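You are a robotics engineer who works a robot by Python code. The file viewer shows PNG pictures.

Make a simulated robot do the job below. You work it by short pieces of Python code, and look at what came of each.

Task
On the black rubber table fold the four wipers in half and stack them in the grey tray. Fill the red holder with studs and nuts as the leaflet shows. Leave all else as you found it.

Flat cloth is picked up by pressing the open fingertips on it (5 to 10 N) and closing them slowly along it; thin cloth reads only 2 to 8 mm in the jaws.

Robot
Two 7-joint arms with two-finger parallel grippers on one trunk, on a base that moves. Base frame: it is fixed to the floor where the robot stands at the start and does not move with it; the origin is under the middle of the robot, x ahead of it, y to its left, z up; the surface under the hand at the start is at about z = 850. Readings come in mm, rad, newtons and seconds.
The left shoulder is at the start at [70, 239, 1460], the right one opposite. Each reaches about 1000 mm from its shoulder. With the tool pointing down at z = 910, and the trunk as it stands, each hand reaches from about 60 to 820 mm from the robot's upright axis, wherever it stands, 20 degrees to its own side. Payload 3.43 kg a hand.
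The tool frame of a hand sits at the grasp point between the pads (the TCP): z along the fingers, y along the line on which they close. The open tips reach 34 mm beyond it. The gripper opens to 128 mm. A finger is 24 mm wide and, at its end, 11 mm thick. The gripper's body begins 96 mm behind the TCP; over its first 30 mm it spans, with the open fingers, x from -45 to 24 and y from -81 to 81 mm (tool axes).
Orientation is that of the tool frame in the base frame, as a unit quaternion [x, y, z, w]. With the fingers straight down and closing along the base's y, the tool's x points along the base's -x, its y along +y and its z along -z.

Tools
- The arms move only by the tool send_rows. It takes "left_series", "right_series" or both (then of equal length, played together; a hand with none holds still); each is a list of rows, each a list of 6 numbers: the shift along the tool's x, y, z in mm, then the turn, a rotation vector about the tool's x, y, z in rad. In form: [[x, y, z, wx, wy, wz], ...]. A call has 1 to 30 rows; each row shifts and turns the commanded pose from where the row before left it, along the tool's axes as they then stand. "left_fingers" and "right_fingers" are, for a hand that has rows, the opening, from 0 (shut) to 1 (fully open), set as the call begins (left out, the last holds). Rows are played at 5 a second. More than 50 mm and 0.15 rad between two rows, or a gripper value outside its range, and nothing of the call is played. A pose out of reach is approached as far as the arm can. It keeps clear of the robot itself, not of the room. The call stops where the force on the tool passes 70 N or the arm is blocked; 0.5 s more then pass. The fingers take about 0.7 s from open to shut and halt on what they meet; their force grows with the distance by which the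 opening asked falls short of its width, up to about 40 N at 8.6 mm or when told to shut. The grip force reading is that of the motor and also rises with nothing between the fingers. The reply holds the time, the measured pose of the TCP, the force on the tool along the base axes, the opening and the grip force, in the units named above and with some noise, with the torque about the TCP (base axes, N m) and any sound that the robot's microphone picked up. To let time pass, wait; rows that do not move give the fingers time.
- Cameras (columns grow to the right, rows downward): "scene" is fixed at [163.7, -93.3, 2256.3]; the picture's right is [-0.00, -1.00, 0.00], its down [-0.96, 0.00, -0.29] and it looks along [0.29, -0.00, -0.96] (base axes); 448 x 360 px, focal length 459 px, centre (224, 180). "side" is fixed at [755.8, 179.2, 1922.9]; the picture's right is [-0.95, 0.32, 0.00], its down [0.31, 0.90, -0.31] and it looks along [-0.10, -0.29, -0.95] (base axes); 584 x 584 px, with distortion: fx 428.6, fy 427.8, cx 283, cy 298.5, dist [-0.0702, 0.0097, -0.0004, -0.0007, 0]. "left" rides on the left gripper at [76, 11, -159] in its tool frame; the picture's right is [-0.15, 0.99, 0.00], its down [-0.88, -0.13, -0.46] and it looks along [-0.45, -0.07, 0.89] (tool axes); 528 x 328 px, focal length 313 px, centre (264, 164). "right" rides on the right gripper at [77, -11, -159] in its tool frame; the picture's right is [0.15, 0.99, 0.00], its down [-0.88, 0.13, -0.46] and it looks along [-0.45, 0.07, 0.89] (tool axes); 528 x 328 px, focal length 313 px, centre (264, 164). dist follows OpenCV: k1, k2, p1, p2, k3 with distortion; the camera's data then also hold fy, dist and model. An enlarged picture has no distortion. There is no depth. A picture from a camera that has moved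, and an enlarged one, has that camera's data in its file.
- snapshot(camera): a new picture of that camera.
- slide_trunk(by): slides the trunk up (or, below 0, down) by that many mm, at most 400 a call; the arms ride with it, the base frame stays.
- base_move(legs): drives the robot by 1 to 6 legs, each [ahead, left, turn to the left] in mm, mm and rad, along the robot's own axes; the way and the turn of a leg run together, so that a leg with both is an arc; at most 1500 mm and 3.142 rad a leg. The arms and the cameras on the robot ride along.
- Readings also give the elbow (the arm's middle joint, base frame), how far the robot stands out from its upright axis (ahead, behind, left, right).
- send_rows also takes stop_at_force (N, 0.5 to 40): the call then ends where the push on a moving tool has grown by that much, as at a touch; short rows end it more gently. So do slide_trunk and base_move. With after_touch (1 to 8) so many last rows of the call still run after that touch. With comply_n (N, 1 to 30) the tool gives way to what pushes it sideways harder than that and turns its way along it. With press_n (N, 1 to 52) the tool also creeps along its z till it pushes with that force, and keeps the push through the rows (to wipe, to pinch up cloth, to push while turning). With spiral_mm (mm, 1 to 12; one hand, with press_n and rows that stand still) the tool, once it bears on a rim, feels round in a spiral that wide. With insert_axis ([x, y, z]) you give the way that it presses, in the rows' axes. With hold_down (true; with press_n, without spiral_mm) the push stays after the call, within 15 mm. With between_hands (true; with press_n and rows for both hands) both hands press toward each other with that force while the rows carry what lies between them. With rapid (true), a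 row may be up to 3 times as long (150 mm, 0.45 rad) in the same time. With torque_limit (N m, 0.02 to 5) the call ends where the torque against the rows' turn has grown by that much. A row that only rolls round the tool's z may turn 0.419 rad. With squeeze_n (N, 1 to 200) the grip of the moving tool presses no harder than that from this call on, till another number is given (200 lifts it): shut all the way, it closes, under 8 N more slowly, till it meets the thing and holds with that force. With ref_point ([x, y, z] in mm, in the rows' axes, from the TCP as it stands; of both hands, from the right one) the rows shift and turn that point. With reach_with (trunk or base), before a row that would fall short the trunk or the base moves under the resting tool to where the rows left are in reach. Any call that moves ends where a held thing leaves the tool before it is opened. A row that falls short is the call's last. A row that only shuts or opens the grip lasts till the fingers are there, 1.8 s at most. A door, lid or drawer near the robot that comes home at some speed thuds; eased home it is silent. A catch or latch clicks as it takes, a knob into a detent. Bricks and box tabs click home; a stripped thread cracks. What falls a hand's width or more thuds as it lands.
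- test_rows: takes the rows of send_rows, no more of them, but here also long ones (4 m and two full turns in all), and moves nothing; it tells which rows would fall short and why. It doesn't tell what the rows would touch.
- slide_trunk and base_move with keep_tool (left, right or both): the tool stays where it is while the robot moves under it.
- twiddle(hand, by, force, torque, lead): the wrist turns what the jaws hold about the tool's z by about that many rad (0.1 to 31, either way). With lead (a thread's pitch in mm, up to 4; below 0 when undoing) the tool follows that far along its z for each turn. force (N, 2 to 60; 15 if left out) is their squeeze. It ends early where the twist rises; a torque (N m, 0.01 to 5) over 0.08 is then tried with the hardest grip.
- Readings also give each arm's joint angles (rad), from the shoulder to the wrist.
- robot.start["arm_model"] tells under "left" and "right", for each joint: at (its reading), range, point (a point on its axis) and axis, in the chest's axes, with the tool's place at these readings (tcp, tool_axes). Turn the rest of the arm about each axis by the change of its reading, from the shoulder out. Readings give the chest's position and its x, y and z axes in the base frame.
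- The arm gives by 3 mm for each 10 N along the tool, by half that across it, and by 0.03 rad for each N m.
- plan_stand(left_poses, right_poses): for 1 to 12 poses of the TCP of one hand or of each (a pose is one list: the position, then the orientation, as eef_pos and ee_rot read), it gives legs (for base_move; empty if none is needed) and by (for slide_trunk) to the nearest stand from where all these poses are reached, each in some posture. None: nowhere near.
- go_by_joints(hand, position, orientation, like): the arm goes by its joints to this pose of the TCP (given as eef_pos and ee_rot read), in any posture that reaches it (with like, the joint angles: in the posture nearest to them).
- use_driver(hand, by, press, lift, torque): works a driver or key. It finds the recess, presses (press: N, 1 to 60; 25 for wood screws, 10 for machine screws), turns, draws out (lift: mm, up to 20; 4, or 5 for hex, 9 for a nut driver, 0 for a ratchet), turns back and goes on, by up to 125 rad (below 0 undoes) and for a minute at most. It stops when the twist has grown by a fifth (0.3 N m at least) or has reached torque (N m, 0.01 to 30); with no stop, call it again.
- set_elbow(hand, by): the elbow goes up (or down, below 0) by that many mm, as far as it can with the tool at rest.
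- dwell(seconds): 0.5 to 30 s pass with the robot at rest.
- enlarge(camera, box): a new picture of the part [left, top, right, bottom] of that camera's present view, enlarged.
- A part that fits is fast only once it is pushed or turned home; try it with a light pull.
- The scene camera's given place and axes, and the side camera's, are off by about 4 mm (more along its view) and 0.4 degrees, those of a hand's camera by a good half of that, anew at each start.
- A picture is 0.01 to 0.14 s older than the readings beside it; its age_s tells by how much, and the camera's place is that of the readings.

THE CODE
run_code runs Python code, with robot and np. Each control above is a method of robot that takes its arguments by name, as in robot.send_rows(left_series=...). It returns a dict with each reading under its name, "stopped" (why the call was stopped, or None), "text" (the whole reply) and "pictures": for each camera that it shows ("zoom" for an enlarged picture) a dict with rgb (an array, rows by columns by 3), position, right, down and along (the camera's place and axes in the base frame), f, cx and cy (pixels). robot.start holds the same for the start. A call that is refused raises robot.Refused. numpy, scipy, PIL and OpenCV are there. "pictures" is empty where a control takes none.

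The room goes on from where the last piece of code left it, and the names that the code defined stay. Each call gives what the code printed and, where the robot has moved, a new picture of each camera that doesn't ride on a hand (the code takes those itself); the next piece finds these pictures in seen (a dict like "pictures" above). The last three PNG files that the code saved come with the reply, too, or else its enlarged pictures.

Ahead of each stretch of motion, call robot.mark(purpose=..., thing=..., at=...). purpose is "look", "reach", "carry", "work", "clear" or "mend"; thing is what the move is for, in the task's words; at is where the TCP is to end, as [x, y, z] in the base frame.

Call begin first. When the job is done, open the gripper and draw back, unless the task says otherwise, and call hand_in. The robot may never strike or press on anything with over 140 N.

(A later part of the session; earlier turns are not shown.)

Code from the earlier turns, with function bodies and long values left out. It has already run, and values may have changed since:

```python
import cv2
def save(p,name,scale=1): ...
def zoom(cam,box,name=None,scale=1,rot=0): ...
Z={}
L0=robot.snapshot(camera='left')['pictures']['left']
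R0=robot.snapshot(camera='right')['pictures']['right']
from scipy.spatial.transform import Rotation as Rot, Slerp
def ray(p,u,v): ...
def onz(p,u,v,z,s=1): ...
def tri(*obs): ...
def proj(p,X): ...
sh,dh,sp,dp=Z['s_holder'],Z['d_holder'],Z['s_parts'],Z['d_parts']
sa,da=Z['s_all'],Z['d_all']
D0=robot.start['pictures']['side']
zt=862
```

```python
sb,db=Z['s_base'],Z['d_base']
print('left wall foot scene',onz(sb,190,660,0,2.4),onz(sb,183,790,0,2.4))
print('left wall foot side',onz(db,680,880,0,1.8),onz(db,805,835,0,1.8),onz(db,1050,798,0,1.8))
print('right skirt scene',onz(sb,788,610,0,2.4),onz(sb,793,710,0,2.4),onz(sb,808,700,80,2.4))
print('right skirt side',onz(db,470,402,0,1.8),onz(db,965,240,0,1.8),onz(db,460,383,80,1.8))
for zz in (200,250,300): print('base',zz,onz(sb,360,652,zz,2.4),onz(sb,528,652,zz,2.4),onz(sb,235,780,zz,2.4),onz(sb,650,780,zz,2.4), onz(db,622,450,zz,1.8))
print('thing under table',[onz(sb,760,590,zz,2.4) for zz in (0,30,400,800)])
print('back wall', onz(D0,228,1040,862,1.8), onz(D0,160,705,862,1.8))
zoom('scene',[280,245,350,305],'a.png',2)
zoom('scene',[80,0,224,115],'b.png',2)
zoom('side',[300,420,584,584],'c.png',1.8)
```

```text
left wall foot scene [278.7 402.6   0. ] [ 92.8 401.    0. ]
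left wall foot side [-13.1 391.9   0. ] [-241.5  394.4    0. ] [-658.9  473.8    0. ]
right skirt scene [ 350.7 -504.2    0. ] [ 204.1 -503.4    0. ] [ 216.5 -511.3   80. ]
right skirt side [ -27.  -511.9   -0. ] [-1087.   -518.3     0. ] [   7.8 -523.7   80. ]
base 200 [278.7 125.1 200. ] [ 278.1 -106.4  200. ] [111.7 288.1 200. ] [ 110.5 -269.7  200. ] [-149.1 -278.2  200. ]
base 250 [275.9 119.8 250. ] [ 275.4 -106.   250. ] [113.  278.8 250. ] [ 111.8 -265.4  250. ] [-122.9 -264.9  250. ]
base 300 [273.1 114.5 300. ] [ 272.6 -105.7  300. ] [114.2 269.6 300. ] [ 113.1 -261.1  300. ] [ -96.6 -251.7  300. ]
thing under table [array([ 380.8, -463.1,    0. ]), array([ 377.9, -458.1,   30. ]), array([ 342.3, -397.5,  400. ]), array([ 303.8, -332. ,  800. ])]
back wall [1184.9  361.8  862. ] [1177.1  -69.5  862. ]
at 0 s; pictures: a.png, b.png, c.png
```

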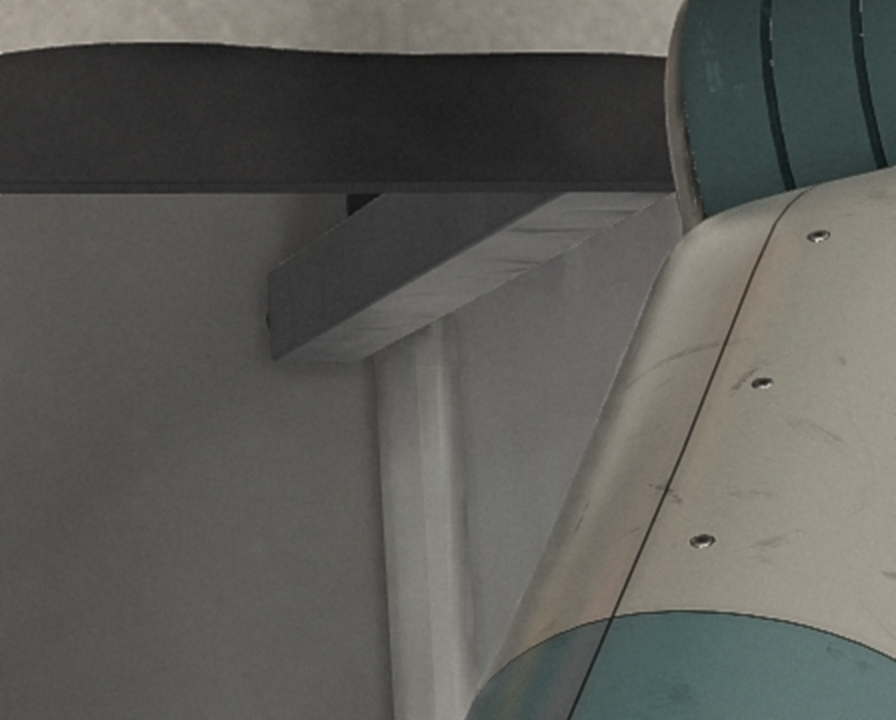

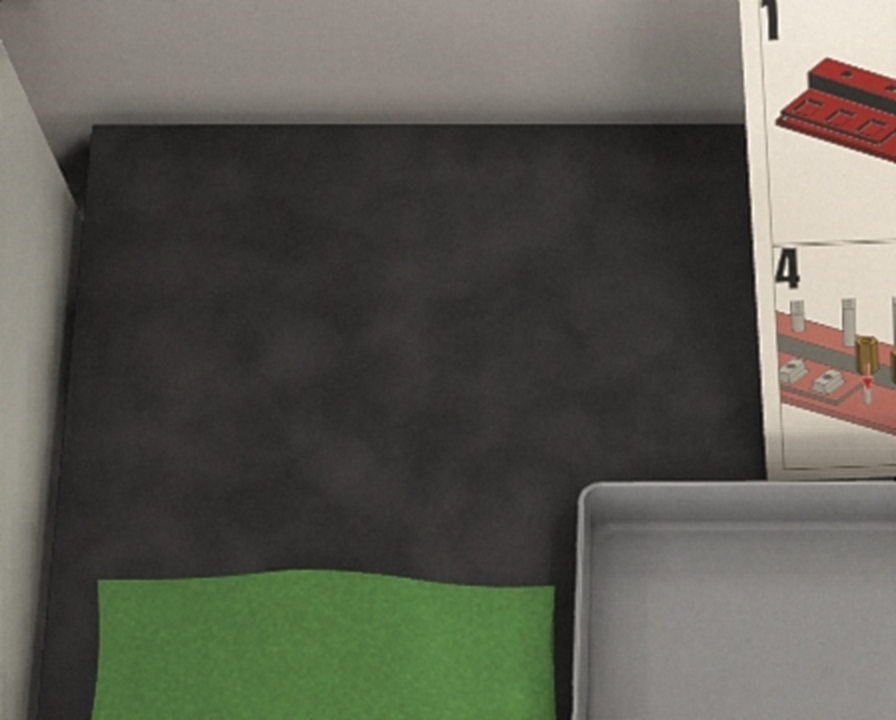

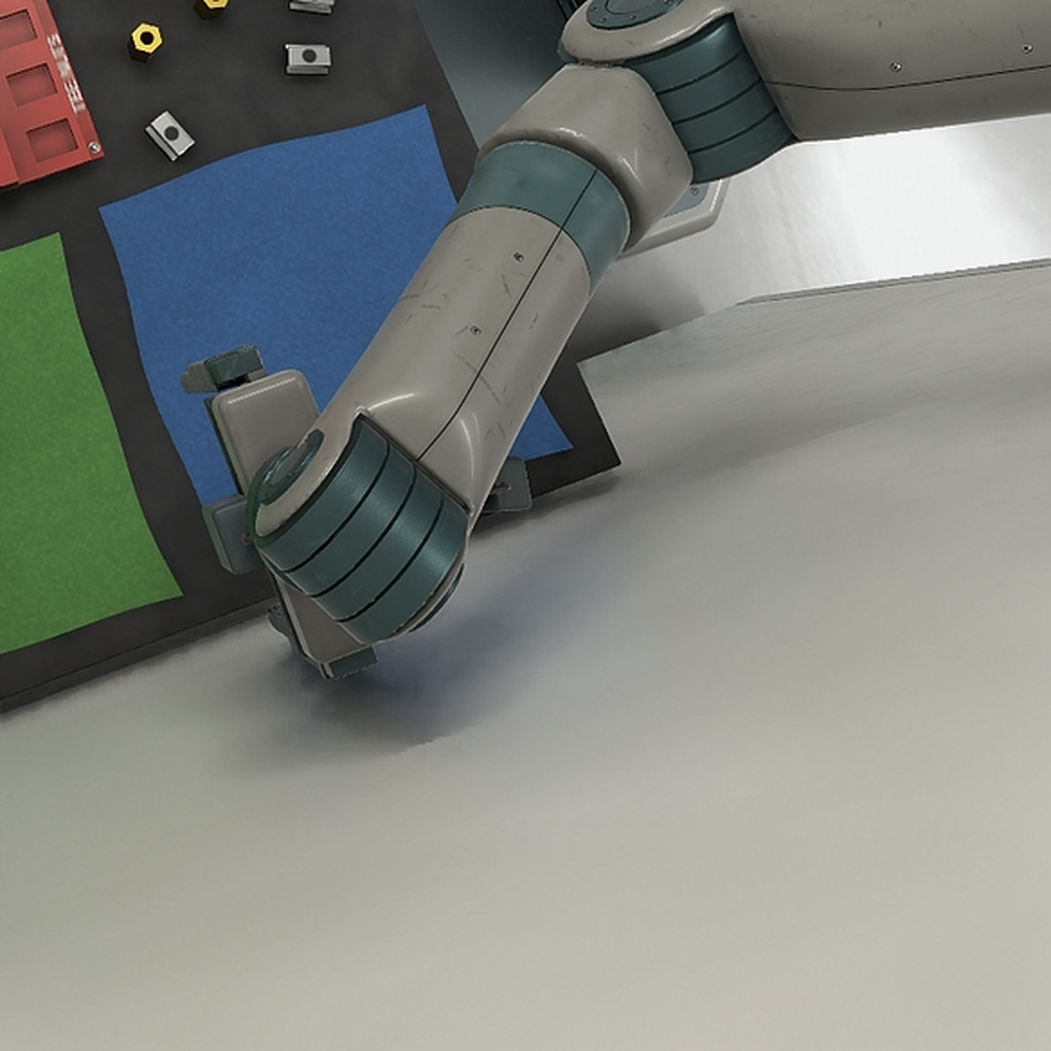

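```python
from scipy.optimize import least_squares
# observations: name -> list of (cam, pic, u, v, scale)
OBS={}
def ob(n,cam,p,u,v,s): OBS.setdefault(n,[]).append((cam,p,u/s,v/s))
for n,a,b in [('h75',(164,253),(408,746)),('h100',(351,253),(340,553)),('h125',(538,252),(275,366)),('h150',(725,252),(211,185)),
  ('peg1',(526,410),(443,328)),('peg2',(657,410),(398,202)),('peg3',(790,410),(353,78)),
  ('screwL',(66,516),(697,777)),('screwR',(824,514),(423,44)),
  ('barFL',(40,201),(392,899)),('barFR',(849,199),(114,87)),('barNR',(851,305),(226,51)),('barNL',(38,306),(513,861))]:
    ob(n,'scene',sh,*a,2); ob(n,'side',dh,*b,1.6)
for n,a,b in [('ln1',(265,130),(311,656)),('ln2',(429,112),(234,508)),('ln3',(302,283),(447,569)),
  ('t1',(90,131),(358,846)),('t2',(136,431),(633,691)),('t3',(250,491),(643,567))]:
    ob(n,'scene',sp,*a,2); ob(n,'side',dp,*b,1.6)
for n,a,b in [('G_fi',(373,170),(274,716)),('G_ni',(357,421),(526,637)),('G_fo',(111,165),(347,994)),('G_no',None,(616,904)),
 ('B_fi',(363,456),(555,619)),('B_ni',(345,737),(795,543)),('B_no',(53,731),(903,797)),
 ('O_fo',(984,168),(129,201)),('O_ni',(722,416),(413,338)),('O_no',(996,415),(346,142)),
 ('W_fi',(730,449),(441,322)),('W_ni',(732,730),(663,259))]:
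    if a: ob(n,'scene',sa,*a,2.4)
    ob(n,'side',da,*b,1.8)
for n,u,v in [('B_fi',155,256),('G_ni',191,312),('G_no',651,253),('h75',41,420),('screwL',59,252),('t1',7,140)]: ob(n,'left',L0,u,v,2)
for n,u,v in [('W_fi',681,212),('O_ni',675,277),('O_no',159,199),('h125',938,399),('screwR',789,197),('peg3',813,273),('peg2',903,286),('peg1',992,299),('barFR',729,407)]: ob(n,'right',R0,u,v,2)
CAMS=['scene','side','left','right']
CORR={c:np.zeros(6) for c in CAMS}
def fix(p,cam,c=None):
    c=CORR[cam] if c is None else c
    B=np.stack([p['right'],p['down'],p['along']],1).astype(float)
    B=Rot.from_matrix(B).as_matrix()
    B2=B@Rot.from_rotvec(c[3:]/1000).as_matrix()
    q=dict(p); q['position']=np.array(p['position'])+B@c[:3]; q['right'],q['down'],q['along']=B2[:,0],B2[:,1],B2[:,2]
    return q
ZT=[None]; KNOWN={}
def bundle(verbose=True):
    names=list(OBS)
    X0=[tri(*[(p,u,v,1) for c,p,u,v in OBS[n]])[0] if len(OBS[n])>1 else KNOWN[n][0] for n in names]
    def res(x):
        r=[]; C={c:x[6*i:6*i+6] for i,c in enumerate(CAMS)}; zt=x[24]; X=x[25:].reshape(-1,3)
        cache={}
        for n,P in zip(names,X):
            for c,p,u,v in OBS[n]:
                if id(p) not in cache: cache[id(p)]=fix(p,c,C[c])
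                r+=list((proj(cache[id(p)],P)[0]-[u,v])/0.7)
            if n[:2] in('G_','B_','O_','W_'): r.append((P[2]-zt-1)/1.0)
            if n in KNOWN: r+=list((P-KNOWN[n][0])/KNOWN[n][1])
        for c in CAMS:
            k=1 if c in('scene','side') else .55
            r+=list(C[c]/(np.array([3,3,6,5,5,5])*k))
        if ZT[0]: r.append((zt-ZT[0])/0.5)
        return np.array(r)
    s=least_squares(res,np.r_[np.zeros(24),860,np.ravel(X0)],loss='soft_l1')
    for i,c in enumerate(CAMS): CORR[c]=s.x[6*i:6*i+6]
    PT=dict(zip(names,s.x[25:].reshape(-1,3)))
    if verbose:
        print('rms',np.sqrt(np.mean(s.fun**2)),'zt',s.x[24]); print(CORR)
        for n in names: print(n,PT[n],[ (c,np.round(proj(fix(p,c),PT[n])[0]-[u,v],1).tolist()) for c,p,u,v in OBS[n]])
    return PT
PT=bundle()
```

```text
rms 0.40172732748782036 zt 850.9272847839837
{'scene': array([ 2.1, -0.2, -1.5, -0.8,  2.5,  0.5]), 'side': array([-0.5,  0.6,  4.2,  1. , -7. , -0. ]), 'left': array([ 0.1, -1.8, -0.4,  1.1,  0. ,  2.7]), 'right': array([ 0.1,  1.6, -0.6, -0.5,  0.2,  0.8])}
h75 [681.2  13.  886.7] [('scene', [-0.2, 0.1]), ('side', [-0.2, 0.0]), ('left', [-0.3, -0.3])]
h100 [681.2 -46.9 886.3] [('scene', [-0.0, 0.0]), ('side', [-0.0, -0.0])]
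h125 [ 681.2 -106.8  886.5] [('scene', [0.0, 0.2]), ('side', [-0.2, -0.0]), ('right', [0.2, 0.0])]
h150 [ 681.2 -166.7  886.4] [('scene', [0.1, -0.1]), ('side', [0.1, 0.1])]
peg1 [ 629.4 -102.8  882.2] [('scene', [0.1, -0.0]), ('side', [0.3, 0.0]), ('right', [-0.2, 0.4])]
peg2 [ 629.2 -144.7  881.9] [('scene', [0.5, 0.3]), ('side', [-0.0, 0.2]), ('right', [0.2, 0.3])]
peg3 [ 629.1 -186.8  882. ] [('scene', [0.3, 0.2]), ('side', [0.0, 0.2]), ('right', [0.1, 0.4])]
screwL [601.8  44.7 859.2] [('scene', [0.1, -0.2]), ('side', [0.0, 0.1]), ('left', [-0.1, -0.3])]
screwR [ 601.9 -198.5  859.3] [('scene', [0.3, -0.3]), ('side', [0.0, 0.2]), ('right', [0.2, -0.4])]
barFL [699.6  52.8 886. ] [('scene', [0.6, -0.2]), ('side', [0.3, 0.3])]
barFR [ 699.3 -206.1  887. ] [('scene', [-1.0, -0.4]), ('side', [0.0, -0.3]), ('right', [-0.3, -0.6])]
barNR [ 663.3 -206.6  885.6] [('scene', [-0.0, 0.0]), ('side', [-0.0, -0.0])]
barNL [663.6  53.3 885.3] [('scene', [-0.7, 0.3]), ('side', [-0.3, -0.3])]
ln1 [542.1 -13.  887.7] [('scene', [0.1, -0.1]), ('side', [0.1, 0.1])]
ln2 [548.7 -74.  888.1] [('scene', [-0.1, 0.1]), ('side', [-0.1, -0.1])]
ln3 [483.5 -27.4 887.5] [('scene', [-0.0, 0.0]), ('side', [-0.0, -0.0])]
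t1 [547.2  54.3 868. ] [('scene', [0.3, 0.1]), ('side', [0.5, -0.0]), ('left', [0.2, 1.0])]
t2 [432.   33.9 869.7] [('scene', [0.2, -0.1]), ('side', [0.1, 0.1])]
t3 [409.7  -8.3 868.7] [('scene', [0.1, -0.1]), ('side', [0.1, 0.1])]
G_fi [897.   85.7 851.9] [('scene', [-0.2, -0.1]), ('side', [0.0, -0.1])]
G_ni [646.2  92.9 852.1] [('scene', [-0.5, -0.3]), ('side', [-0.5, -0.3]), ('left', [0.0, -0.4])]
G_fo [902.  333.7 852. ] [('scene', [-0.0, 0.2]), ('side', [-0.1, 0.0])]
G_no [650.1 341.5 851.7] [('side', [0.2, -0.5]), ('left', [0.3, 0.2])]
B_fi [613.2  86.5 851.8] [('scene', [-0.5, -0.3]), ('side', [-0.2, -0.1]), ('left', [-0.2, -0.2])]
B_ni [361.2  93.1 851.8] [('scene', [-0.4, -0.0]), ('side', [-0.1, -0.3])]
B_no [366.6 342.5 852. ] [('scene', [-0.5, 0.2]), ('side', [-0.3, -0.2])]
O_fo [ 896.8 -493.4  852. ] [('scene', [-0.2, 0.3]), ('side', [-0.3, -0.1])]
O_ni [ 650.6 -237.5  851.7] [('scene', [-0.2, -0.4]), ('side', [0.0, -0.3]), ('right', [0.1, -0.1])]
O_no [ 647.7 -485.7  852. ] [('scene', [0.1, 0.9]), ('side', [-0.1, 0.1]), ('right', [-0.0, 0.2])]
W_fi [ 617.8 -243.5  852.4] [('scene', [-0.2, 0.1]), ('side', [-0.2, 0.5]), ('right', [-0.2, -0.2])]
W_ni [ 366.2 -237.   851.8] [('scene', [-0.4, -0.0]), ('side', [-0.1, -0.4])]
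at 0 s; pictures: none, as the robot has not moved
```

```python
def ortho(p,cam,z,x0,x1,y0,y1,res=1.0,grid=50,name=None):
    q=fix(p,cam) if cam else p
    xs=np.arange(x1,x0,-res)-res/2; ys=np.arange(y1,y0,-res)-res/2
    X,Y=np.meshgrid(xs,ys,indexing='ij')
    uv=proj(q,np.stack([X.ravel(),Y.ravel(),np.full(X.size,z)],1)).reshape(X.shape+(2,)).astype(np.float32)-0.5
    im=cv2.remap(np.ascontiguousarray(p['rgb']),uv[...,0],uv[...,1],cv2.INTER_CUBIC)
    if grid:
        ov=im.copy()
        for x in np.arange(np.ceil(x0/grid)*grid,x1,grid):
            r=int(round((x1-x)/res)); cv2.line(ov,(0,r),(im.shape[1],r),(0,255,255),1)
        for y in np.arange(np.ceil(y0/grid)*grid,y1,grid):
            c=int(round((y1-y)/res)); cv2.line(ov,(c,0),(c,im.shape[0]),(0,255,255),1)
        im=cv2.addWeighted(im,.7,ov,.3,0)
        for x in np.arange(np.ceil(x0/grid)*grid,x1,grid):
            cv2.putText(im,'%d'%x,(1,int(round((x1-x)/res))-2),0,.36,(255,255,0),1)
        for y in np.arange(np.ceil(y0/grid)*grid,y1,grid):
            cv2.putText(im,'%d'%y,(int(round((y1-y)/res))+2,11),0,.36,(255,255,0),1)
    if name: save(im,name)
    return im
ortho(da,'side',851,320,980,-540,400,0.8,50,'a.png')
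ortho(sa,'scene',851,320,980,-540,400,0.8,50,'b.png')
saf,daf=fix(sa,'scene'),fix(da,'side')
for n,a,b in [('tray far L',(390,113),(222,706)),('tray far R',(707,112),(145,417)),('tray near R',(712,303),(331,361)),('tray near L',(385,303),(423,642))]:
    print(n,*tri((saf,*a,2.4),(daf,*b,1.8)))
D0f=fix(D0,'side')
print('leaflet bottom',onz(D0f,324,685,851,1.8),onz(saf,497,107,851,2.4),onz(saf,935,93,851,2.4))
AM=robot.start['arm_model']
def fk(side,q):
    m=AM[side]; R=np.eye(3); t=np.zeros(3); pts=[]; axs=[]
    for i in range(7):
        p=np.array(m['point'][i]); a=np.array(m['axis'][i]); a=a/np.linalg.norm(a)
        pts.append(R@p+t); axs.append(R@a)
        Ri=Rot.from_rotvec(a*(q[i]-m['at'][i])).as_matrix()
        t=R@(p-Ri@p)+t; R=R@Ri
    return R@np.array(m['tcp'])+t, R@np.array(m['tool_axes']).T, np.array(pts), np.array(axs)
for s in('left','right'):
    r=fk(s,np.zeros(7)); print(s,r[0],r[1],r[2],r[3],sep='\n')
```

```text
tray far L [934.1  65.9 893.3] [0.2, 0.2]
tray far R [ 934.1 -228.2  892.7] [0.9, 0.9]
tray near R [ 742.1 -226.6  891. ] [1.9, 1.9]
tray near L [743.1  67.8 890.3] [2.6, 2.6]
leaflet bottom [963.  -29.7 851. ] [964.1 -31.4 851. ] [ 978.4 -453.1  851. ]
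left
[   68.1   239.8 -1000.6]
[[-1. -0.  0.]
 [-0.  1. -0.]
 [-0. -0. -1.]]
[[  64.2  164.5    0.5]
 [  64.2  240.7    0.4]
 [  64.7  240.6 -128.1]
 [  98.6  240.3 -427.9]
 [  66.3  240.2 -535.6]
 [  67.2  240.  -764.6]
 [  67.3  239.9 -819.6]]
[[ 0. -1.  0.]
 [ 1.  0.  0.]
 [-0.  0.  1.]
 [ 0. -1.  0.]
 [-0.  0.  1.]
 [-0. -1.  0.]
 [-0.  0.  1.]]
right
[   68.2  -239.1 -1000.3]
[[-1.  0.  0.]
 [ 0.  1. -0.]
 [-0. -0. -1.]]
[[  64.2 -162.     0.8]
 [  64.2 -238.2    0.8]
 [  64.7 -238.3 -127.7]
 [  98.6 -238.6 -427.5]
 [  66.4 -238.7 -535.4]
 [  67.3 -238.9 -764.3]
 [  67.4 -238.9 -819.3]]
[[ 0. -1.  0.]
 [-1. -0. -0.]
 [ 0. -0. -1.]
 [-0. -1.  0.]
 [ 0. -0. -1.]
 [-0. -1.  0.]
 [ 0. -0. -1.]]
at 0 s; pictures: a.png, b.png
```

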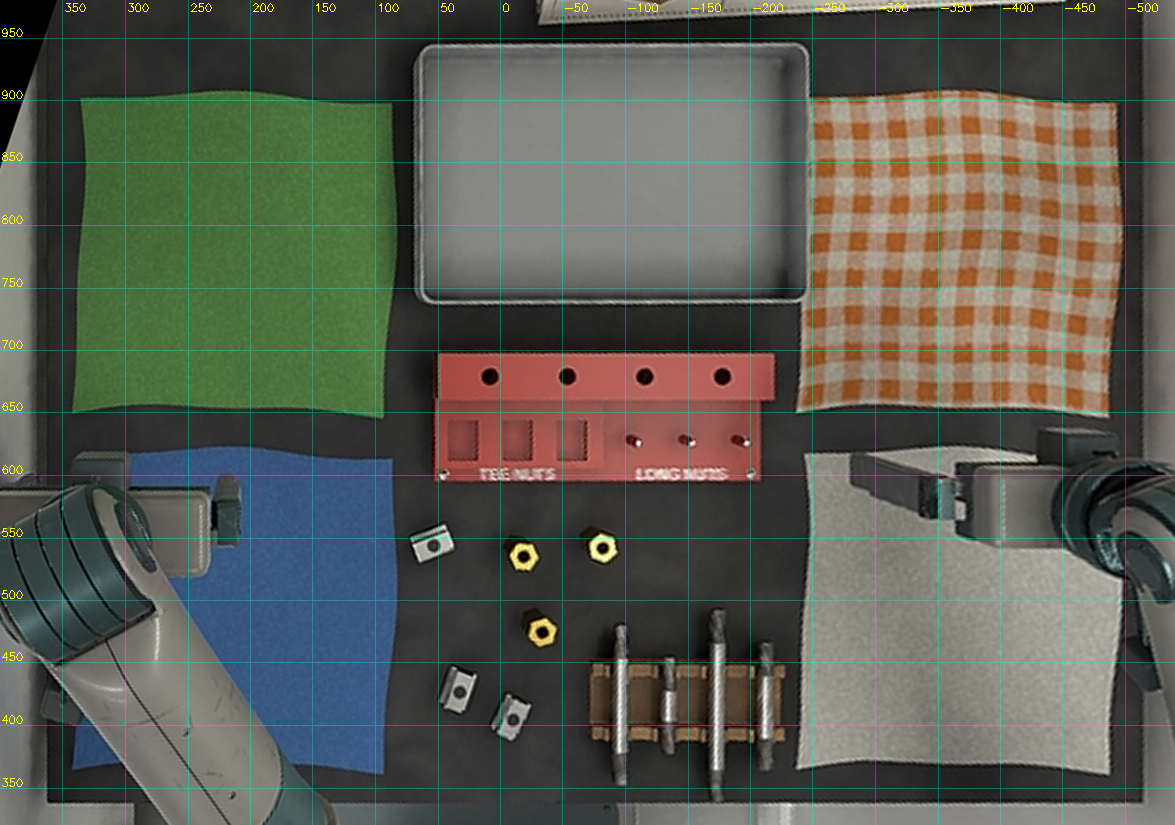

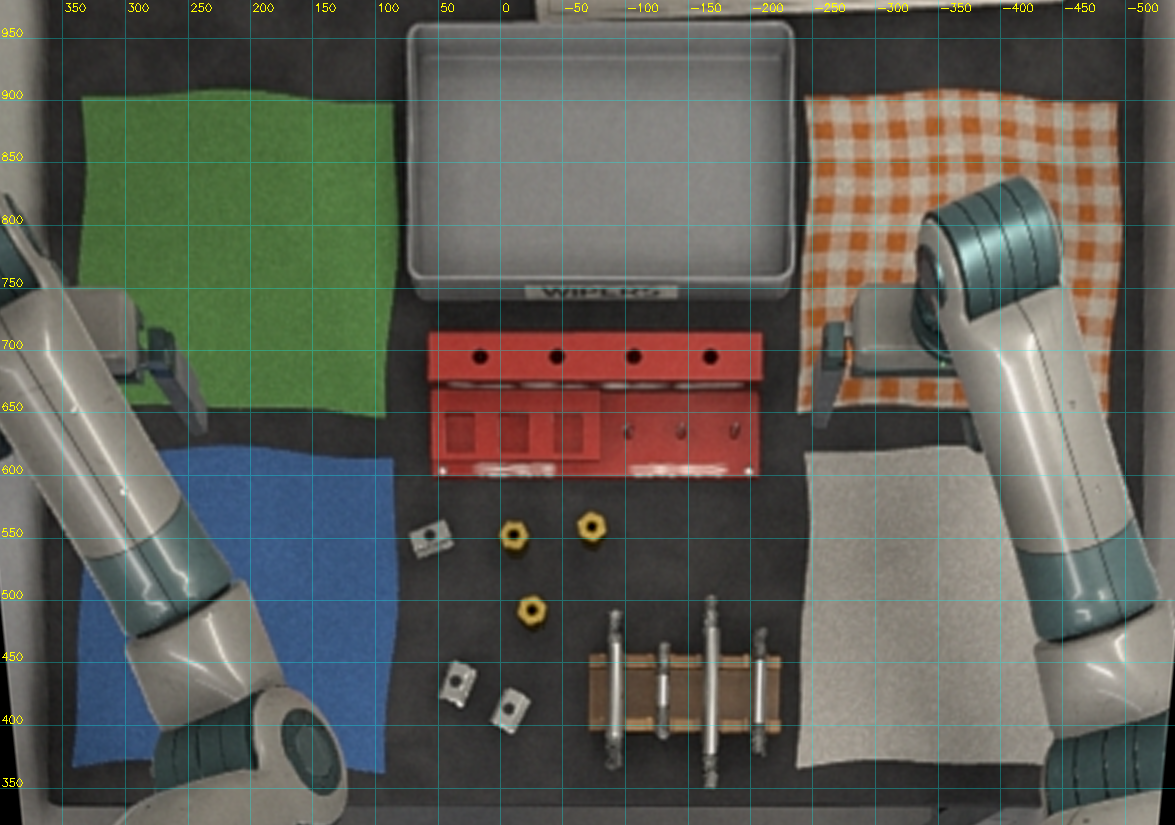

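```python
p1=zoom('scene',[255,95,375,215]); p2=zoom('side',[225,120,355,260]); p3=zoom('side',[335,400,465,530])
a=ortho(p1,'scene',1215,480,720,-440,-200,0.5,20); b=ortho(p2,'side',1215,480,720,-440,-200,0.5,20)
save(np.hstack([a,b]),'a.png')
a=ortho(p1,'scene',1110,480,720,-440,-200,0.5,20); b=ortho(p2,'side',1110,480,720,-440,-200,0.5,20)
save(np.hstack([a,b]),'b.png')
a=ortho(p3,'side',1235,480,720,160,400,0.5,20); b=ortho(p3,'side',1140,480,720,160,400,0.5,20)
save(np.hstack([a,b]),'c.png')
```

```text
at 0 s; pictures: a.png, b.png, c.png
```

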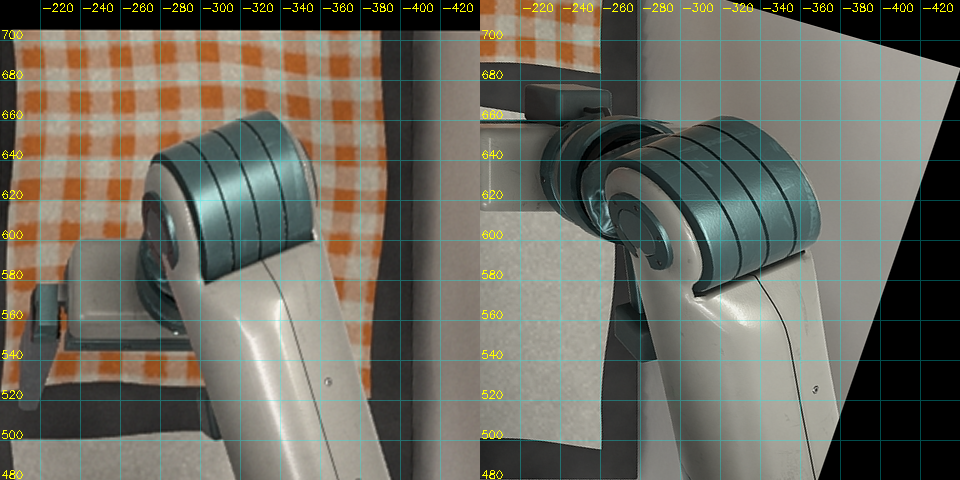

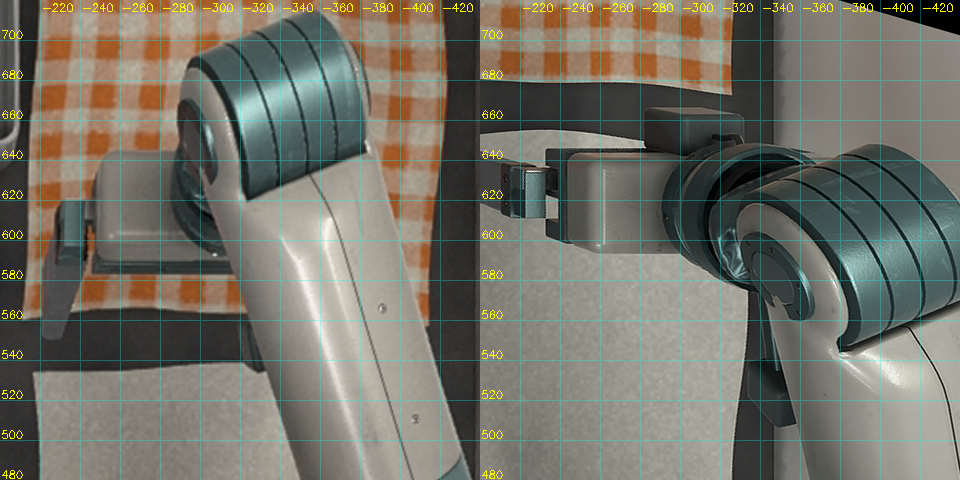

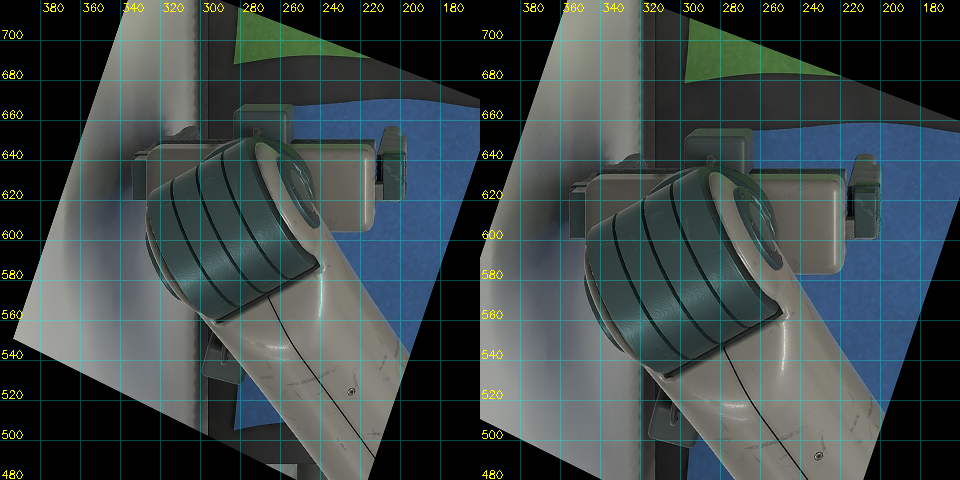

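```python
R_DOWN=np.array([[-1,0,0],[0,1,0],[0,0,-1.]])
def ori(yaw=0,pitch=0,roll=0):
    # yaw about base z (deg) of the default down pose; then pitch: fingers lean forward (+x); roll: fingers lean left (+y)
    return Rot.from_euler('x',roll,degrees=True).as_matrix()@Rot.from_euler('y',-pitch,degrees=True).as_matrix()@Rot.from_euler('z',yaw,degrees=True).as_matrix()@R_DOWN
ST=dict(robot.start)
CMD={s:(np.array(ST[s+'_eef_pos'],float),Rot.from_quat(ST[s+'_ee_rot']).as_matrix()) for s in('left','right')}
def meas(s): return np.array(ST[s+'_eef_pos'],float),Rot.from_quat(ST[s+'_ee_rot']).as_matrix()
def rows_of(start,poses):
    p,R=start; out=[]
    for q,Q in poses:
        out.append(list(map(float,np.r_[R.T@(np.array(q)-p),Rot.from_matrix(R.T@Q).as_rotvec()]))); p,R=np.array(q,float),Q
    return out
def line(a,b,n):
    rv=Rot.from_matrix(a[1].T@b[1]).as_rotvec()
    return [(a[0]+(np.array(b[0])-a[0])*t,a[1]@Rot.from_rotvec(rv*t).as_matrix()) for t in np.arange(1,n+1)/n]
pl=line(CMD['left'],(np.array([492,308,920.]),ori(90)),12); pr=line(CMD['right'],(np.array([489,118,920.]),ori(90)),12)
r=robot.test_rows(left_series=rows_of(CMD['left'],pl),right_series=rows_of(CMD['right'],pr)); print(r)
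def quat(R): return list(map(float,Rot.from_matrix(R).as_quat()))
def P7(p,R): return list(map(float,p))+quat(R)
print(robot.plan_stand(left_poses=[P7([492,308,885],ori(90)),P7([890,15,1010],ori(90,35)),P7([780,15,885],ori(90,20))],right_poses=[P7([492,118,885],ori(90)),P7([890,-175,1010],ori(90,35)),P7([780,-175,885],ori(90,20))])['text'])
print(robot.plan_stand(left_poses=[P7([777,308,885],ori(90)),P7([777,-270,885],ori(-90))],right_poses=[P7([777,118,885],ori(90)),P7([777,-460,885],ori(-90))])['text'])
print(ST['left_eef_pos'],ST['left_ee_rot'],ST['chest position'],ST['chest axes'])
```

```text
{'stopped': None, 'text': 'every row is in reach', 'every row is in reach': '', 'pictures': {}}
legs: [[300.0, 0.0, 0.0]]
by: 0.0
legs: [[300.0, -150.0, 0.0], [0.0, 0.0, 0.262]]
by: 0.0
[607.0, 283.1, 999.3] [0.0, 1.0, 0.001, 0.0] [5.8, -1.2, 1459.5] [[1.0, 0.0, -0.0039], [0.0, 1.0, 0.0008], [0.0039, -0.0008, 1.0]]
at 0 s; pictures: scene, side
```

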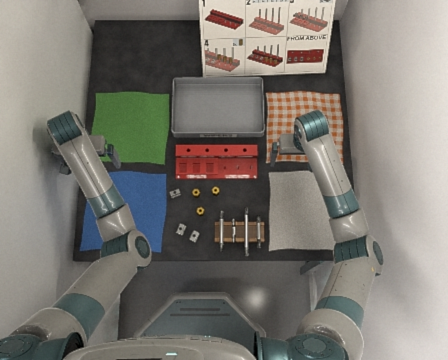

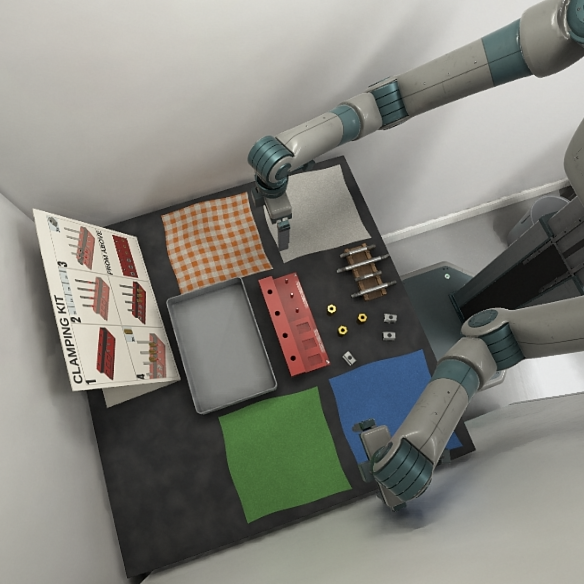

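```python
def rod(a,t):
    K=np.array([[0,-a[2],a[1]],[a[2],0,-a[0]],[-a[1],a[0],0]]); return np.eye(3)+np.sin(t)*K+(1-np.cos(t))*K@K
MM={s:(np.array(AM[s]['point']),np.array([np.array(a)/np.linalg.norm(a) for a in AM[s]['axis']]),np.array(AM[s]['at']),np.array(AM[s]['tcp']),Rot.from_matrix(np.array(AM[s]['tool_axes']).T).as_matrix(),np.array(AM[s]['range'])) for s in AM}
def fk(s,q,ch=None):
    P,A,at,tcp,TA,_=MM[s]
    R,t=(np.eye(3),np.zeros(3)) if ch is None else (ch[1],ch[0])
    pts=np.zeros((7,3));axs=np.zeros((7,3))
    for i in range(7):
        pts[i]=R@P[i]+t; axs[i]=R@A[i]; Ri=rod(A[i],q[i]-at[i]); t=R@(P[i]-Ri@P[i])+t; R=R@Ri
    return R@tcp+t,R@TA,pts,axs
def chest(): return np.array(ST['chest position'],float),np.array(ST['chest axes']).T
def chest_at(bx,by,dz,h=0): 
    Rz=rod(np.array([0,0,1.]),h); return np.array([bx,by,1459.5+dz])+Rz@np.array([4,-3,0]),Rz
def rv(R):
    v=np.array([R[2,1]-R[1,2],R[0,2]-R[2,0],R[1,0]-R[0,1]])/2; s=np.linalg.norm(v); c=(np.trace(R)-1)/2
    return v if s<1e-9 else v*np.arctan2(s,c)/s
def jac(s,q,ch):
    p,R,pts,axs=fk(s,q,ch); return p,R,pts,np.vstack([np.cross(axs,p-pts).T/300,axs.T])
def ik(s,q,p,R,ch,it=30):
    q=np.array(q,float); rg=MM[s][5]
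    for _ in range(it):
        p0,R0_,pts,J=jac(s,q,ch); e=np.r_[(p-p0)/300,rv(R@R0_.T)]
        if np.linalg.norm(e)<1e-3: return q,True
        d=J.T@np.linalg.solve(J@J.T+1e-3*np.eye(6),e); d*=min(1,.4/np.abs(d).max()); q=q+d
    return q,False
def family(s,q,p,R,ch,step=.08):
    q,ok=ik(s,q,p,R,ch,80)
    if not ok: return []
    out=[q]
    for sg in(1,-1):
        qq=q.copy(); last=None
        for k in range(45):
            J=jac(s,qq,ch)[3]; n=np.linalg.svd(J)[2][-1]
            n=n*(np.sign(n[2])*sg if last is None else np.sign(n@last)); last=n
            qq,ok=ik(s,qq+step*n,p,R,ch)
            if not ok: break
            out.append(qq) if sg==1 else out.insert(0,qq)
    rg=MM[s][5]
    return [q for q in out if np.all(q>rg[:,0]+.02) and np.all(q<rg[:,1]-.02)]
def good(s,p,R,ch):
    F=family(s,MM[s][2]*np.array([1,0,0,1,0,1,0]),np.array(p,float),R,ch); E=[]
    for q in F:
        pts=fk(s,q,ch)[2]; e=pts[3]
        if -440<e[1]<300 and e[2]>965: E.append((e,q))
    return E
def show(ch,cases):
    for n,s,p,R in cases:
        E=good(s,p,R,ch)
        print('  ',n,s,len(E), *( [E[0][0],E[len(E)//2][0],E[-1][0],np.round(E[len(E)//2][1],2).tolist()] if E else []))
tray=lambda yw,t1,t2:[('trayA','left',[895,15,1000],ori(yw,t1)),('trayA','right',[895,-175,1000],ori(yw,t1)),('trayB','left',[785,15,885],ori(yw,t2)),('trayB','right',[785,-175,885],ori(yw,t2))]
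blue=[('blue','left',[492,308,885],ori(90)),('blue','right',[492,118,885],ori(90))]
green=[('green','left',[777,308,885],ori(90)),('green','right',[777,118,885],ori(90))]
white=[('white','left',[492,-270,885],ori(-90)),('white','right',[492,-460,885],ori(-90))]
orange=[('or','left',[777,-270,885],ori(-90)),('or','right',[777,-460,885],ori(-90))]
for st in [(0,0,0),(80,-40,-30),(160,-75,-60),(160,-75,-140),(200,-75,-60)]:
    print(st); show(chest_at(*st),blue+green+orange+white+tray(90,25,20))
```

```text
(0, 0, 0)
   blue left 19 [ 162.7  299.3 1045.3] [ 186.5  181.3 1050.8] [ 474.7  113.6 1397.1] [0.21, -0.16, 0.38, 1.74, -0.23, -1.87, 1.15]
   blue right 45 [ 464.1  -92.2 1384.5] [ 390.6 -199.3 1179.3] [ 214.1  -72.6 1093. ] [0.84, -0.02, -1.5, 1.3, 0.85, -1.46, -0.24]
   green left 0
   green right 0
   or left 0
   or right 0
   white left 0
   white right 56 [ 156.1 -438.3 1088.7] [ 331.7 -162.4 1130.1] [ 492.8 -268.6 1399.8] [0.64, -0.26, 1.2, 1.59, -0.69, -1.62, 0.43]
   trayA left 0
   trayA right 0
   trayB left 47 [ 451.2  148.7 1286.6] [ 421.   152.3 1230.1] [ 397.    91.6 1225. ] [0.95, -0.14, -0.97, 0.44, 0.51, -0.97, 2.18]
   trayB right 61 [ 480.4 -269.3 1342. ] [ 397.  -290.4 1188.1] [ 387.9 -108.4 1205.7] [0.82, 0.17, -0.83, 0.8, 0.52, -1.09, -1.1]
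(80, -40, -30)
   blue left 10 [ 232.8  117.9 1016.3] [ 272.5   63.6 1041.1] [ 564.1  102.4 1379.6] [0.25, -0.37, 0.76, 2.0, -0.47, -1.9, 0.69]
   blue right 43 [ 535.1 -103.  1373.3] [ 459.3 -218.  1140.6] [ 253.2 -110.7 1050.1] [0.81, -0.07, -1.55, 1.49, 0.82, -1.58, -0.03]
   green left 52 [ 439.4  292.5 1128.5] [ 503.6  125.3 1199.6] [ 571.3  180.7 1357.2] [0.96, -0.24, 1.21, 0.96, -0.98, -1.39, 0.9]
   green right 0
   or left 0
   or right 55 [ 441.7 -437.7 1158.2] [ 502.3 -274.1 1187. ] [ 567.6 -313.6 1342.6] [0.93, -0.08, 1.08, 0.86, -0.83, -1.44, 0.9]
   white left 30 [ 515.1   17.2 1297.9] [ 442.5   63.4 1147.2] [ 314.    14.3 1078.5] [0.8, -0.24, -1.52, 1.27, 0.79, -1.56, -0.08]
   white right 29 [ 168.4 -430.  1027.7] [ 350.6 -156.7 1072.3] [ 575.3 -265.9 1385.1] [0.47, -0.36, 1.1, 1.93, -0.6, -1.8, 0.38]
   trayA left 43 [ 573.8  214.6 1373.2] [ 518.4  208.9 1212. ] [ 461.2   49.7 1175.5] [0.99, 0.09, -0.95, 0.99, 0.51, -1.31, 2.28]
   trayA right 54 [ 576.4 -317.9 1428.5] [ 511.3 -358.6 1213.9] [ 461.5 -140.6 1172. ] [0.99, 0.24, -0.99, 1.09, 0.61, -1.29, -0.89]
   trayB left 42 [ 554.8  248.2 1300.7] [ 445.6  232.1 1121.8] [ 367.6   42.5 1094.7] [0.72, 0.14, -0.92, 1.21, 0.39, -1.35, 2.35]
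   trayB right 53 [ 570.6 -335.5 1372.7] [ 449.5 -394.  1145.4] [ 368.5 -139.5 1089.6] [0.77, 0.33, -1.06, 1.29, 0.56, -1.28, -0.75]
(160, -75, -60)
   blue left 8 [ 616.2   31.2 1270.4] [ 639.8   73.6 1314.8] [ 651.2  111.2 1345.2] [1.42, -0.26, 2.4, 2.21, -0.85, -1.02, -0.65]
   blue right 35 [ 608.5 -138.6 1308. ] [ 517.2 -218.4 1097.7] [ 295.1 -136.1 1015.9] [0.76, -0.15, -1.58, 1.62, 0.77, -1.71, 0.14]
   green left 54 [ 446.1  293.2 1053.4] [ 554.8   54.2 1142.7] [ 656.3  130.9 1382.6] [0.87, -0.33, 1.17, 1.39, -0.9, -1.57, 0.64]
   green right 12 [ 583.4 -128.8 1247.4] [ 573.9 -132.3 1223.2] [ 562.2 -129.3 1204.8] [1.09, -0.37, -1.56, 0.56, 1.17, -1.3, -0.59]
   or left 15 [ 586.   -23.8 1252.2] [ 575.3  -18.5 1223.2] [ 557.9  -24.1 1197.3] [1.1, -0.36, -1.57, 0.58, 1.18, -1.3, -0.58]
   or right 53 [ 447.1 -436.7 1050.7] [ 553.5 -207.  1141.7] [ 656.2 -281.9 1381.9] [0.86, -0.33, 1.16, 1.39, -0.9, -1.57, 0.65]
   white left 33 [ 608.7  -16.2 1311.5] [ 530.4   65.7 1110.3] [ 298.3  -14.1 1014.6] [0.81, -0.15, -1.63, 1.62, 0.82, -1.67, 0.18]
   white right 8 [ 615.  -182.2 1269.6] [ 639.  -224.4 1314. ] [ 650.8 -261.9 1344.3] [1.42, -0.27, 2.4, 2.21, -0.85, -1.03, -0.65]
   trayA left 42 [ 636.5  283.9 1343.4] [ 551.6  232.  1125.6] [ 481.2    7.6 1089.2] [0.81, 0.22, -0.8, 1.47, 0.42, -1.59, 2.31]
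   trayA right 39 [ 651.8 -357.2 1460. ] [ 548.3 -387.1 1122.5] [ 482.5 -171.9 1085.4] [0.8, 0.22, -0.77, 1.47, 0.41, -1.6, -0.85]
   trayB left 28 [ 520.5  298.6 1115.9] [ 423.1  180.1 1017.4] [ 375.9    8.9 1026.9] [0.4, 0.08, -0.52, 1.62, 0.1, -1.63, 2.09]
   trayB right 33 [ 654.4 -367.7 1380.2] [ 443.4 -377.2 1033.4] [ 376.5 -172.1 1023.6] [0.47, 0.19, -0.66, 1.63, 0.22, -1.61, -0.91]
(160, -75, -140)
   blue left 9 [ 631.8   30.7 1254.7] [ 647.9   71.8 1306. ] [ 654.7  121.8 1351.6] [1.59, -0.27, 2.34, 2.36, -0.98, -1.04, -0.68]
   blue right 23 [ 619.4 -139.4 1299.5] [ 600.5 -201.8 1138.7] [ 501.8 -201.1 1009.6] [1.13, -0.2, -1.76, 1.75, 1.13, -1.56, 0.41]
   green left 25 [ 525.2  109.3 1014.1] [ 633.9   34.7 1259.3] [ 652.4  120.3 1373.1] [1.45, -0.37, 1.94, 1.53, -1.47, -1.16, 0.38]
   green right 29 [ 615.7 -135.9 1275.6] [ 608.  -167.9 1184.4] [ 556.  -137.6 1107.4] [1.22, -0.28, -1.58, 0.83, 1.27, -1.41, -0.44]
   or left 30 [ 616.2  -16.8 1277.1] [ 606.6   16.3 1178.5] [ 552.5  -17.7 1103.5] [1.21, -0.27, -1.54, 0.84, 1.23, -1.43, -0.44]
   or right 25 [ 524.2 -262.8 1013.4] [ 633.1 -186.3 1258. ] [ 652.4 -271.2 1372.4] [1.44, -0.38, 1.93, 1.53, -1.46, -1.16, 0.38]
   white left 23 [ 618.9  -15.3 1303.6] [ 602.7   48.7 1142.8] [ 505.4   49.7 1011.7] [1.14, -0.19, -1.77, 1.75, 1.14, -1.55, 0.42]
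   white right 9 [ 631.4 -182.6 1255. ] [ 647.6 -223.7 1306.2] [ 654.7 -273.7 1351.7] [1.59, -0.27, 2.35, 2.36, -0.98, -1.04, -0.68]
   trayA left 32 [ 635.2  299.3 1302.4] [ 559.2  190.6 1047.4] [ 510.5   15.  1031.7] [0.81, 0.11, -0.57, 1.55, 0.3, -1.82, 2.15]
   trayA right 37 [ 636.2 -359.7 1448.3] [ 568.5 -376.8 1064.9] [ 510.6 -169.8 1031.4] [0.86, 0.19, -0.68, 1.56, 0.42, -1.78, -0.89]
   trayB left 11 [ 529.8  298.  1045.5] [497.5 260.  999.6] [466.4 209.2 965.4] [0.64, 0.29, -0.82, 1.76, 0.42, -1.75, 2.42]
   trayB right 14 [ 650.6 -373.7 1375.1] [ 507.6 -434.7 1016.1] [ 470.1 -377.3  970.5] [0.69, 0.34, -0.9, 1.77, 0.48, -1.71, -0.65]
(200, -75, -60)
   blue left 9 [ 642.9   28.9 1237.8] [ 671.    70.7 1282.1] [ 688.9  121.7 1323.1] [1.34, -0.27, 2.37, 2.29, -0.77, -1.14, -0.72]
   blue right 28 [ 641.5 -138.9 1282.4] [ 560.3 -212.7 1102.6] [ 408.8 -191.7 1013.8] [0.78, -0.17, -1.68, 1.68, 0.8, -1.69, 0.27]
   green left 42 [ 450.7  293.8 1033.7] [ 537.    74.1 1076.7] [ 696.3  126.7 1394.8] [0.64, -0.26, 0.86, 1.54, -0.65, -1.78, 0.74]
   green right 30 [ 645.6 -135.5 1302.1] [ 621.  -170.7 1202.8] [ 553.8 -135.7 1134.8] [1.05, -0.27, -1.55, 0.85, 1.09, -1.37, -0.41]
   or left 30 [ 646.3  -17.3 1303.7] [ 622.4   19.1 1203.7] [ 555.   -15.3 1134.1] [1.06, -0.26, -1.56, 0.86, 1.1, -1.37, -0.4]
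   or right 41 [ 451.9 -436.5 1031. ] [ 535.7 -227.4 1075.9] [ 696.2 -277.4 1393.9] [0.63, -0.27, 0.85, 1.54, -0.64, -1.78, 0.75]
   white left 28 [ 642.   -16.2 1286.5] [ 563.9   60.  1105.6] [ 412.9   40.9 1014.1] [0.79, -0.17, -1.69, 1.69, 0.82, -1.68, 0.29]
   white right 8 [ 649.9 -189.7 1248.9] [ 676.  -233.9 1292.5] [ 688.7 -272.9 1322.7] [1.37, -0.24, 2.41, 2.29, -0.76, -1.11, -0.76]
   trayA left 29 [ 615.3  299.9 1187.1] [ 542.1  186.5 1069.7] [ 491.2    9.  1066.3] [0.62, 0.1, -0.54, 1.62, 0.18, -1.74, 2.12]
   trayA right 34 [ 689. -366. 1472.] [ 552.3 -370.1 1082.4] [ 492.2 -170.2 1064. ] [0.66, 0.17, -0.63, 1.63, 0.28, -1.71, -0.93]
   trayB left 25 [ 520.   297.  1078.7] [ 429.1  181.  1002. ] [ 379.7   14.3 1012.4] [0.31, 0.08, -0.51, 1.75, 0.05, -1.68, 2.09]
   trayB right 31 [ 694.2 -370.3 1382.7] [ 441.2 -364.1 1009.9] [ 378.9 -157.9 1016.5] [0.35, 0.15, -0.59, 1.75, 0.13, -1.67, -0.96]
at 0 s; pictures: none, as the robot has not moved
```

```python
from scipy.interpolate import PchipInterpolator
LOG=[]
def upd(r,tag=''):
    ST.update({k:v for k,v in r.items() if k not in('pictures',)}); LOG.append((tag,dict(ST))); return r
def status(hands=('left','right')):
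    for s in hands:
        print(s,'p',np.array(ST[s+'_eef_pos']),'F',np.array(ST[s+'_force']),'w',ST[s+'_gripper_width'],'gf',ST[s+'_finger_force'],'elb',ST[s+'_elbow'],'q',np.round(ST[s+'_joint angles'],2).tolist())
    print('t',ST['time_s'],'base',ST['robot x, y, heading'],'chest',ST['chest position'],'out',ST['stands out'],'stopped',ST['stopped'])
def dense(start,wps,m=40):
    # smooth curve through waypoints (p,R)
    W=[start]+[(np.array(p,float),R) for p,R in wps]
    d=[max(np.linalg.norm(b[0]-a[0]),300*np.linalg.norm(Rot.from_matrix(a[1].T@b[1]).as_rotvec()),1e-3) for a,b in zip(W,W[1:])]
    return W,np.array(d)
def plan(paths,step=38,n=None,ease=True,starts=None):
    # paths: {hand:[(p,R),...]} equal number of waypoints; returns {hand:[poses]}
    D={s:dense((starts or {}).get(s) or meas(s),w) for s,w in paths.items()}
    d=np.max([D[s][1] for s in D],0); k=np.r_[0,np.cumsum(d)]
    N=n or max(2,int(np.ceil(k[-1]/step))+(2 if ease else 0))
    while True:
        v=np.ones(N)
        if ease and N>=5: v[[0,-1]]=.35; v[[1,-2]]=.75
        u=np.cumsum(v)/v.sum()*k[-1]; u[-1]=k[-1]; u=np.minimum(u,k[-1]); out={}; ok=True
        for s in D:
            W=D[s][0]; P=np.array([w[0] for w in W])
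            pp=PchipInterpolator(k,P)(u) if len(W)>2 else P[0]+np.outer(u/k[-1],P[1]-P[0])
            RR=Slerp(k,Rot.from_matrix([w[1] for w in W]))(u).as_matrix()
            out[s]=list(zip(pp,RR)); r=np.array(rows_of(W[0],out[s]))
            if np.linalg.norm(r[:,:3],axis=1).max()>48 or np.linalg.norm(r[:,3:],axis=1).max()>.146: ok=False
        if ok: return out
        N+=1
def predict(P,ch=None,q0=None,every=3):
    ch=ch or chest(); res={}
    for s in P:
        q=np.array((q0 or {}).get(s,ST[s+'_joint angles']),float); rg=MM[s][5]; E=[]
        for i,(p,R) in enumerate(P[s]):
            for _ in range(25):
                p0,R0_,pts,J=jac(s,q,ch); e=np.r_[(p-p0)/300,rv(R@R0_.T)]
                if np.linalg.norm(e)<1e-3: break
                w=np.ones(7)
                for _k in range(2):
                    Jw=J*w; d=w*(Jw.T@np.linalg.solve(Jw@Jw.T+1e-3*np.eye(6),e)); d*=min(1,.1/np.abs(d).max())
                    w[(q+d<rg[:,0]+.03)&(d<0)|(q+d>rg[:,1]-.01)&(d>0)]=0
                q=np.clip(q+d,rg[:,0],rg[:,1])
            E.append(np.r_[pts[3],np.linalg.norm(e)*300])
        E=np.array(E); res[s]=q
        print(s,'elbow y range',E[:,1].min().round(),E[:,1].max().round(),'zmin',E[:,2].min().round(),'end',E[-1,:3],'err',E[:,3].max().round(1),np.round(q,2).tolist())
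    return res
def test(P):
    kw={s+'_series':rows_of(meas(s),P[s])[:30] for s in P}; t=robot.test_rows(**kw)['text']; print('test:',t); return t
def run(P,fingers=None,quiet=False,**kw):
    N=len(next(iter(P.values()))); rows={s:rows_of(meas(s),P[s]) for s in P}
    for i in range(0,N,30):
        a={s+'_series':rows[s][i:i+30] for s in P}
        if fingers and i==0: a.update({s+'_fingers':float(np.clip(w/128,0,1)) for s,w in fingers.items()})
        r=upd(robot.send_rows(**a,**kw))
        if r['stopped']: break
    if not quiet: status(tuple(P))
    return r
def extra(r):
    print([l for l in r['text'].split('\n') if not any(l.startswith(k) for k in('left_','right_','time_s','chest','robot x','stands','trunk'))])
def mask_extent(p,cam,x0,x1,ys,z=851.5):
    out=[]
    for y in ys:
        im=ortho(p,cam,z,x0,x1,y-3,y+3,0.25,0).astype(float).mean(1); xs=np.arange(x1,x0,-.25)-.125
        g=np.linalg.norm(np.gradient(cv2.GaussianBlur(im,(1,9),2),axis=0),axis=1); i=g[4:-4].argmax()+4; out.append(xs[i])
    return np.array(out)
ys=[100,118,160,210,260,308,330]
print('blue near',mask_extent(sa,'scene',350,385,ys),mask_extent(da,'side',350,385,ys))
print('blue far',mask_extent(L0,'left',600,635,ys),mask_extent(da,'side',600,635,ys))
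print('green near',mask_extent(da,'side',637,670,ys),'far',mask_extent(da,'side',885,920,ys),mask_extent(sa,'scene',885,920,ys))
P=plan({'left':[([560,276,990],ori(50)),([495,306,925],ori(90))],'right':[([560,-80,1000],ori(50)),([489,118,925],ori(90))]})
print(len(P['left'])); predict(P); test(P)
```

```text
blue near [361.9 364.9 354.9 363.9 351.1 371.4 367.9] [361.4 364.1 368.9 372.4 375.9 369.6 366.4]
blue far [613.6 613.6 617.9 623.4 620.1 617.9 617.9] [612.6 612.6 616.4 622.6 619.6 618.6 618.6]
green near [646.1 649.1 653.4 653.6 655.9 654.9 651.4] far [897.1 897.1 901.4 907.1 904.1 901.6 901.6] [897.1 897.4 901.9 907.9 904.6 902.4 902.4]
15
left elbow y range 100.0 141.0 zmin 1088.0 end [ 235.4  102.1 1087.9] err 0.3 [0.35, -0.37, 0.63, 1.83, -0.53, -1.87, 0.86]
right elbow y range -417.0 -189.0 zmin 1136.0 end [ 348.6 -188.8 1136.6] err 0.2 [0.68, -0.05, -1.18, 1.42, 0.61, -1.72, -0.37]
test: left hand would fall short: row 3, 4, 5, 6, 7, 8 (row 3: the arm would meet the robot's body; short by 6.0 mm and 0.122 rad; another posture of the arm reaches the last pose; with reach_with the robot looks for a place from which the rows are in reach)
at 0 s; pictures: scene, side
```

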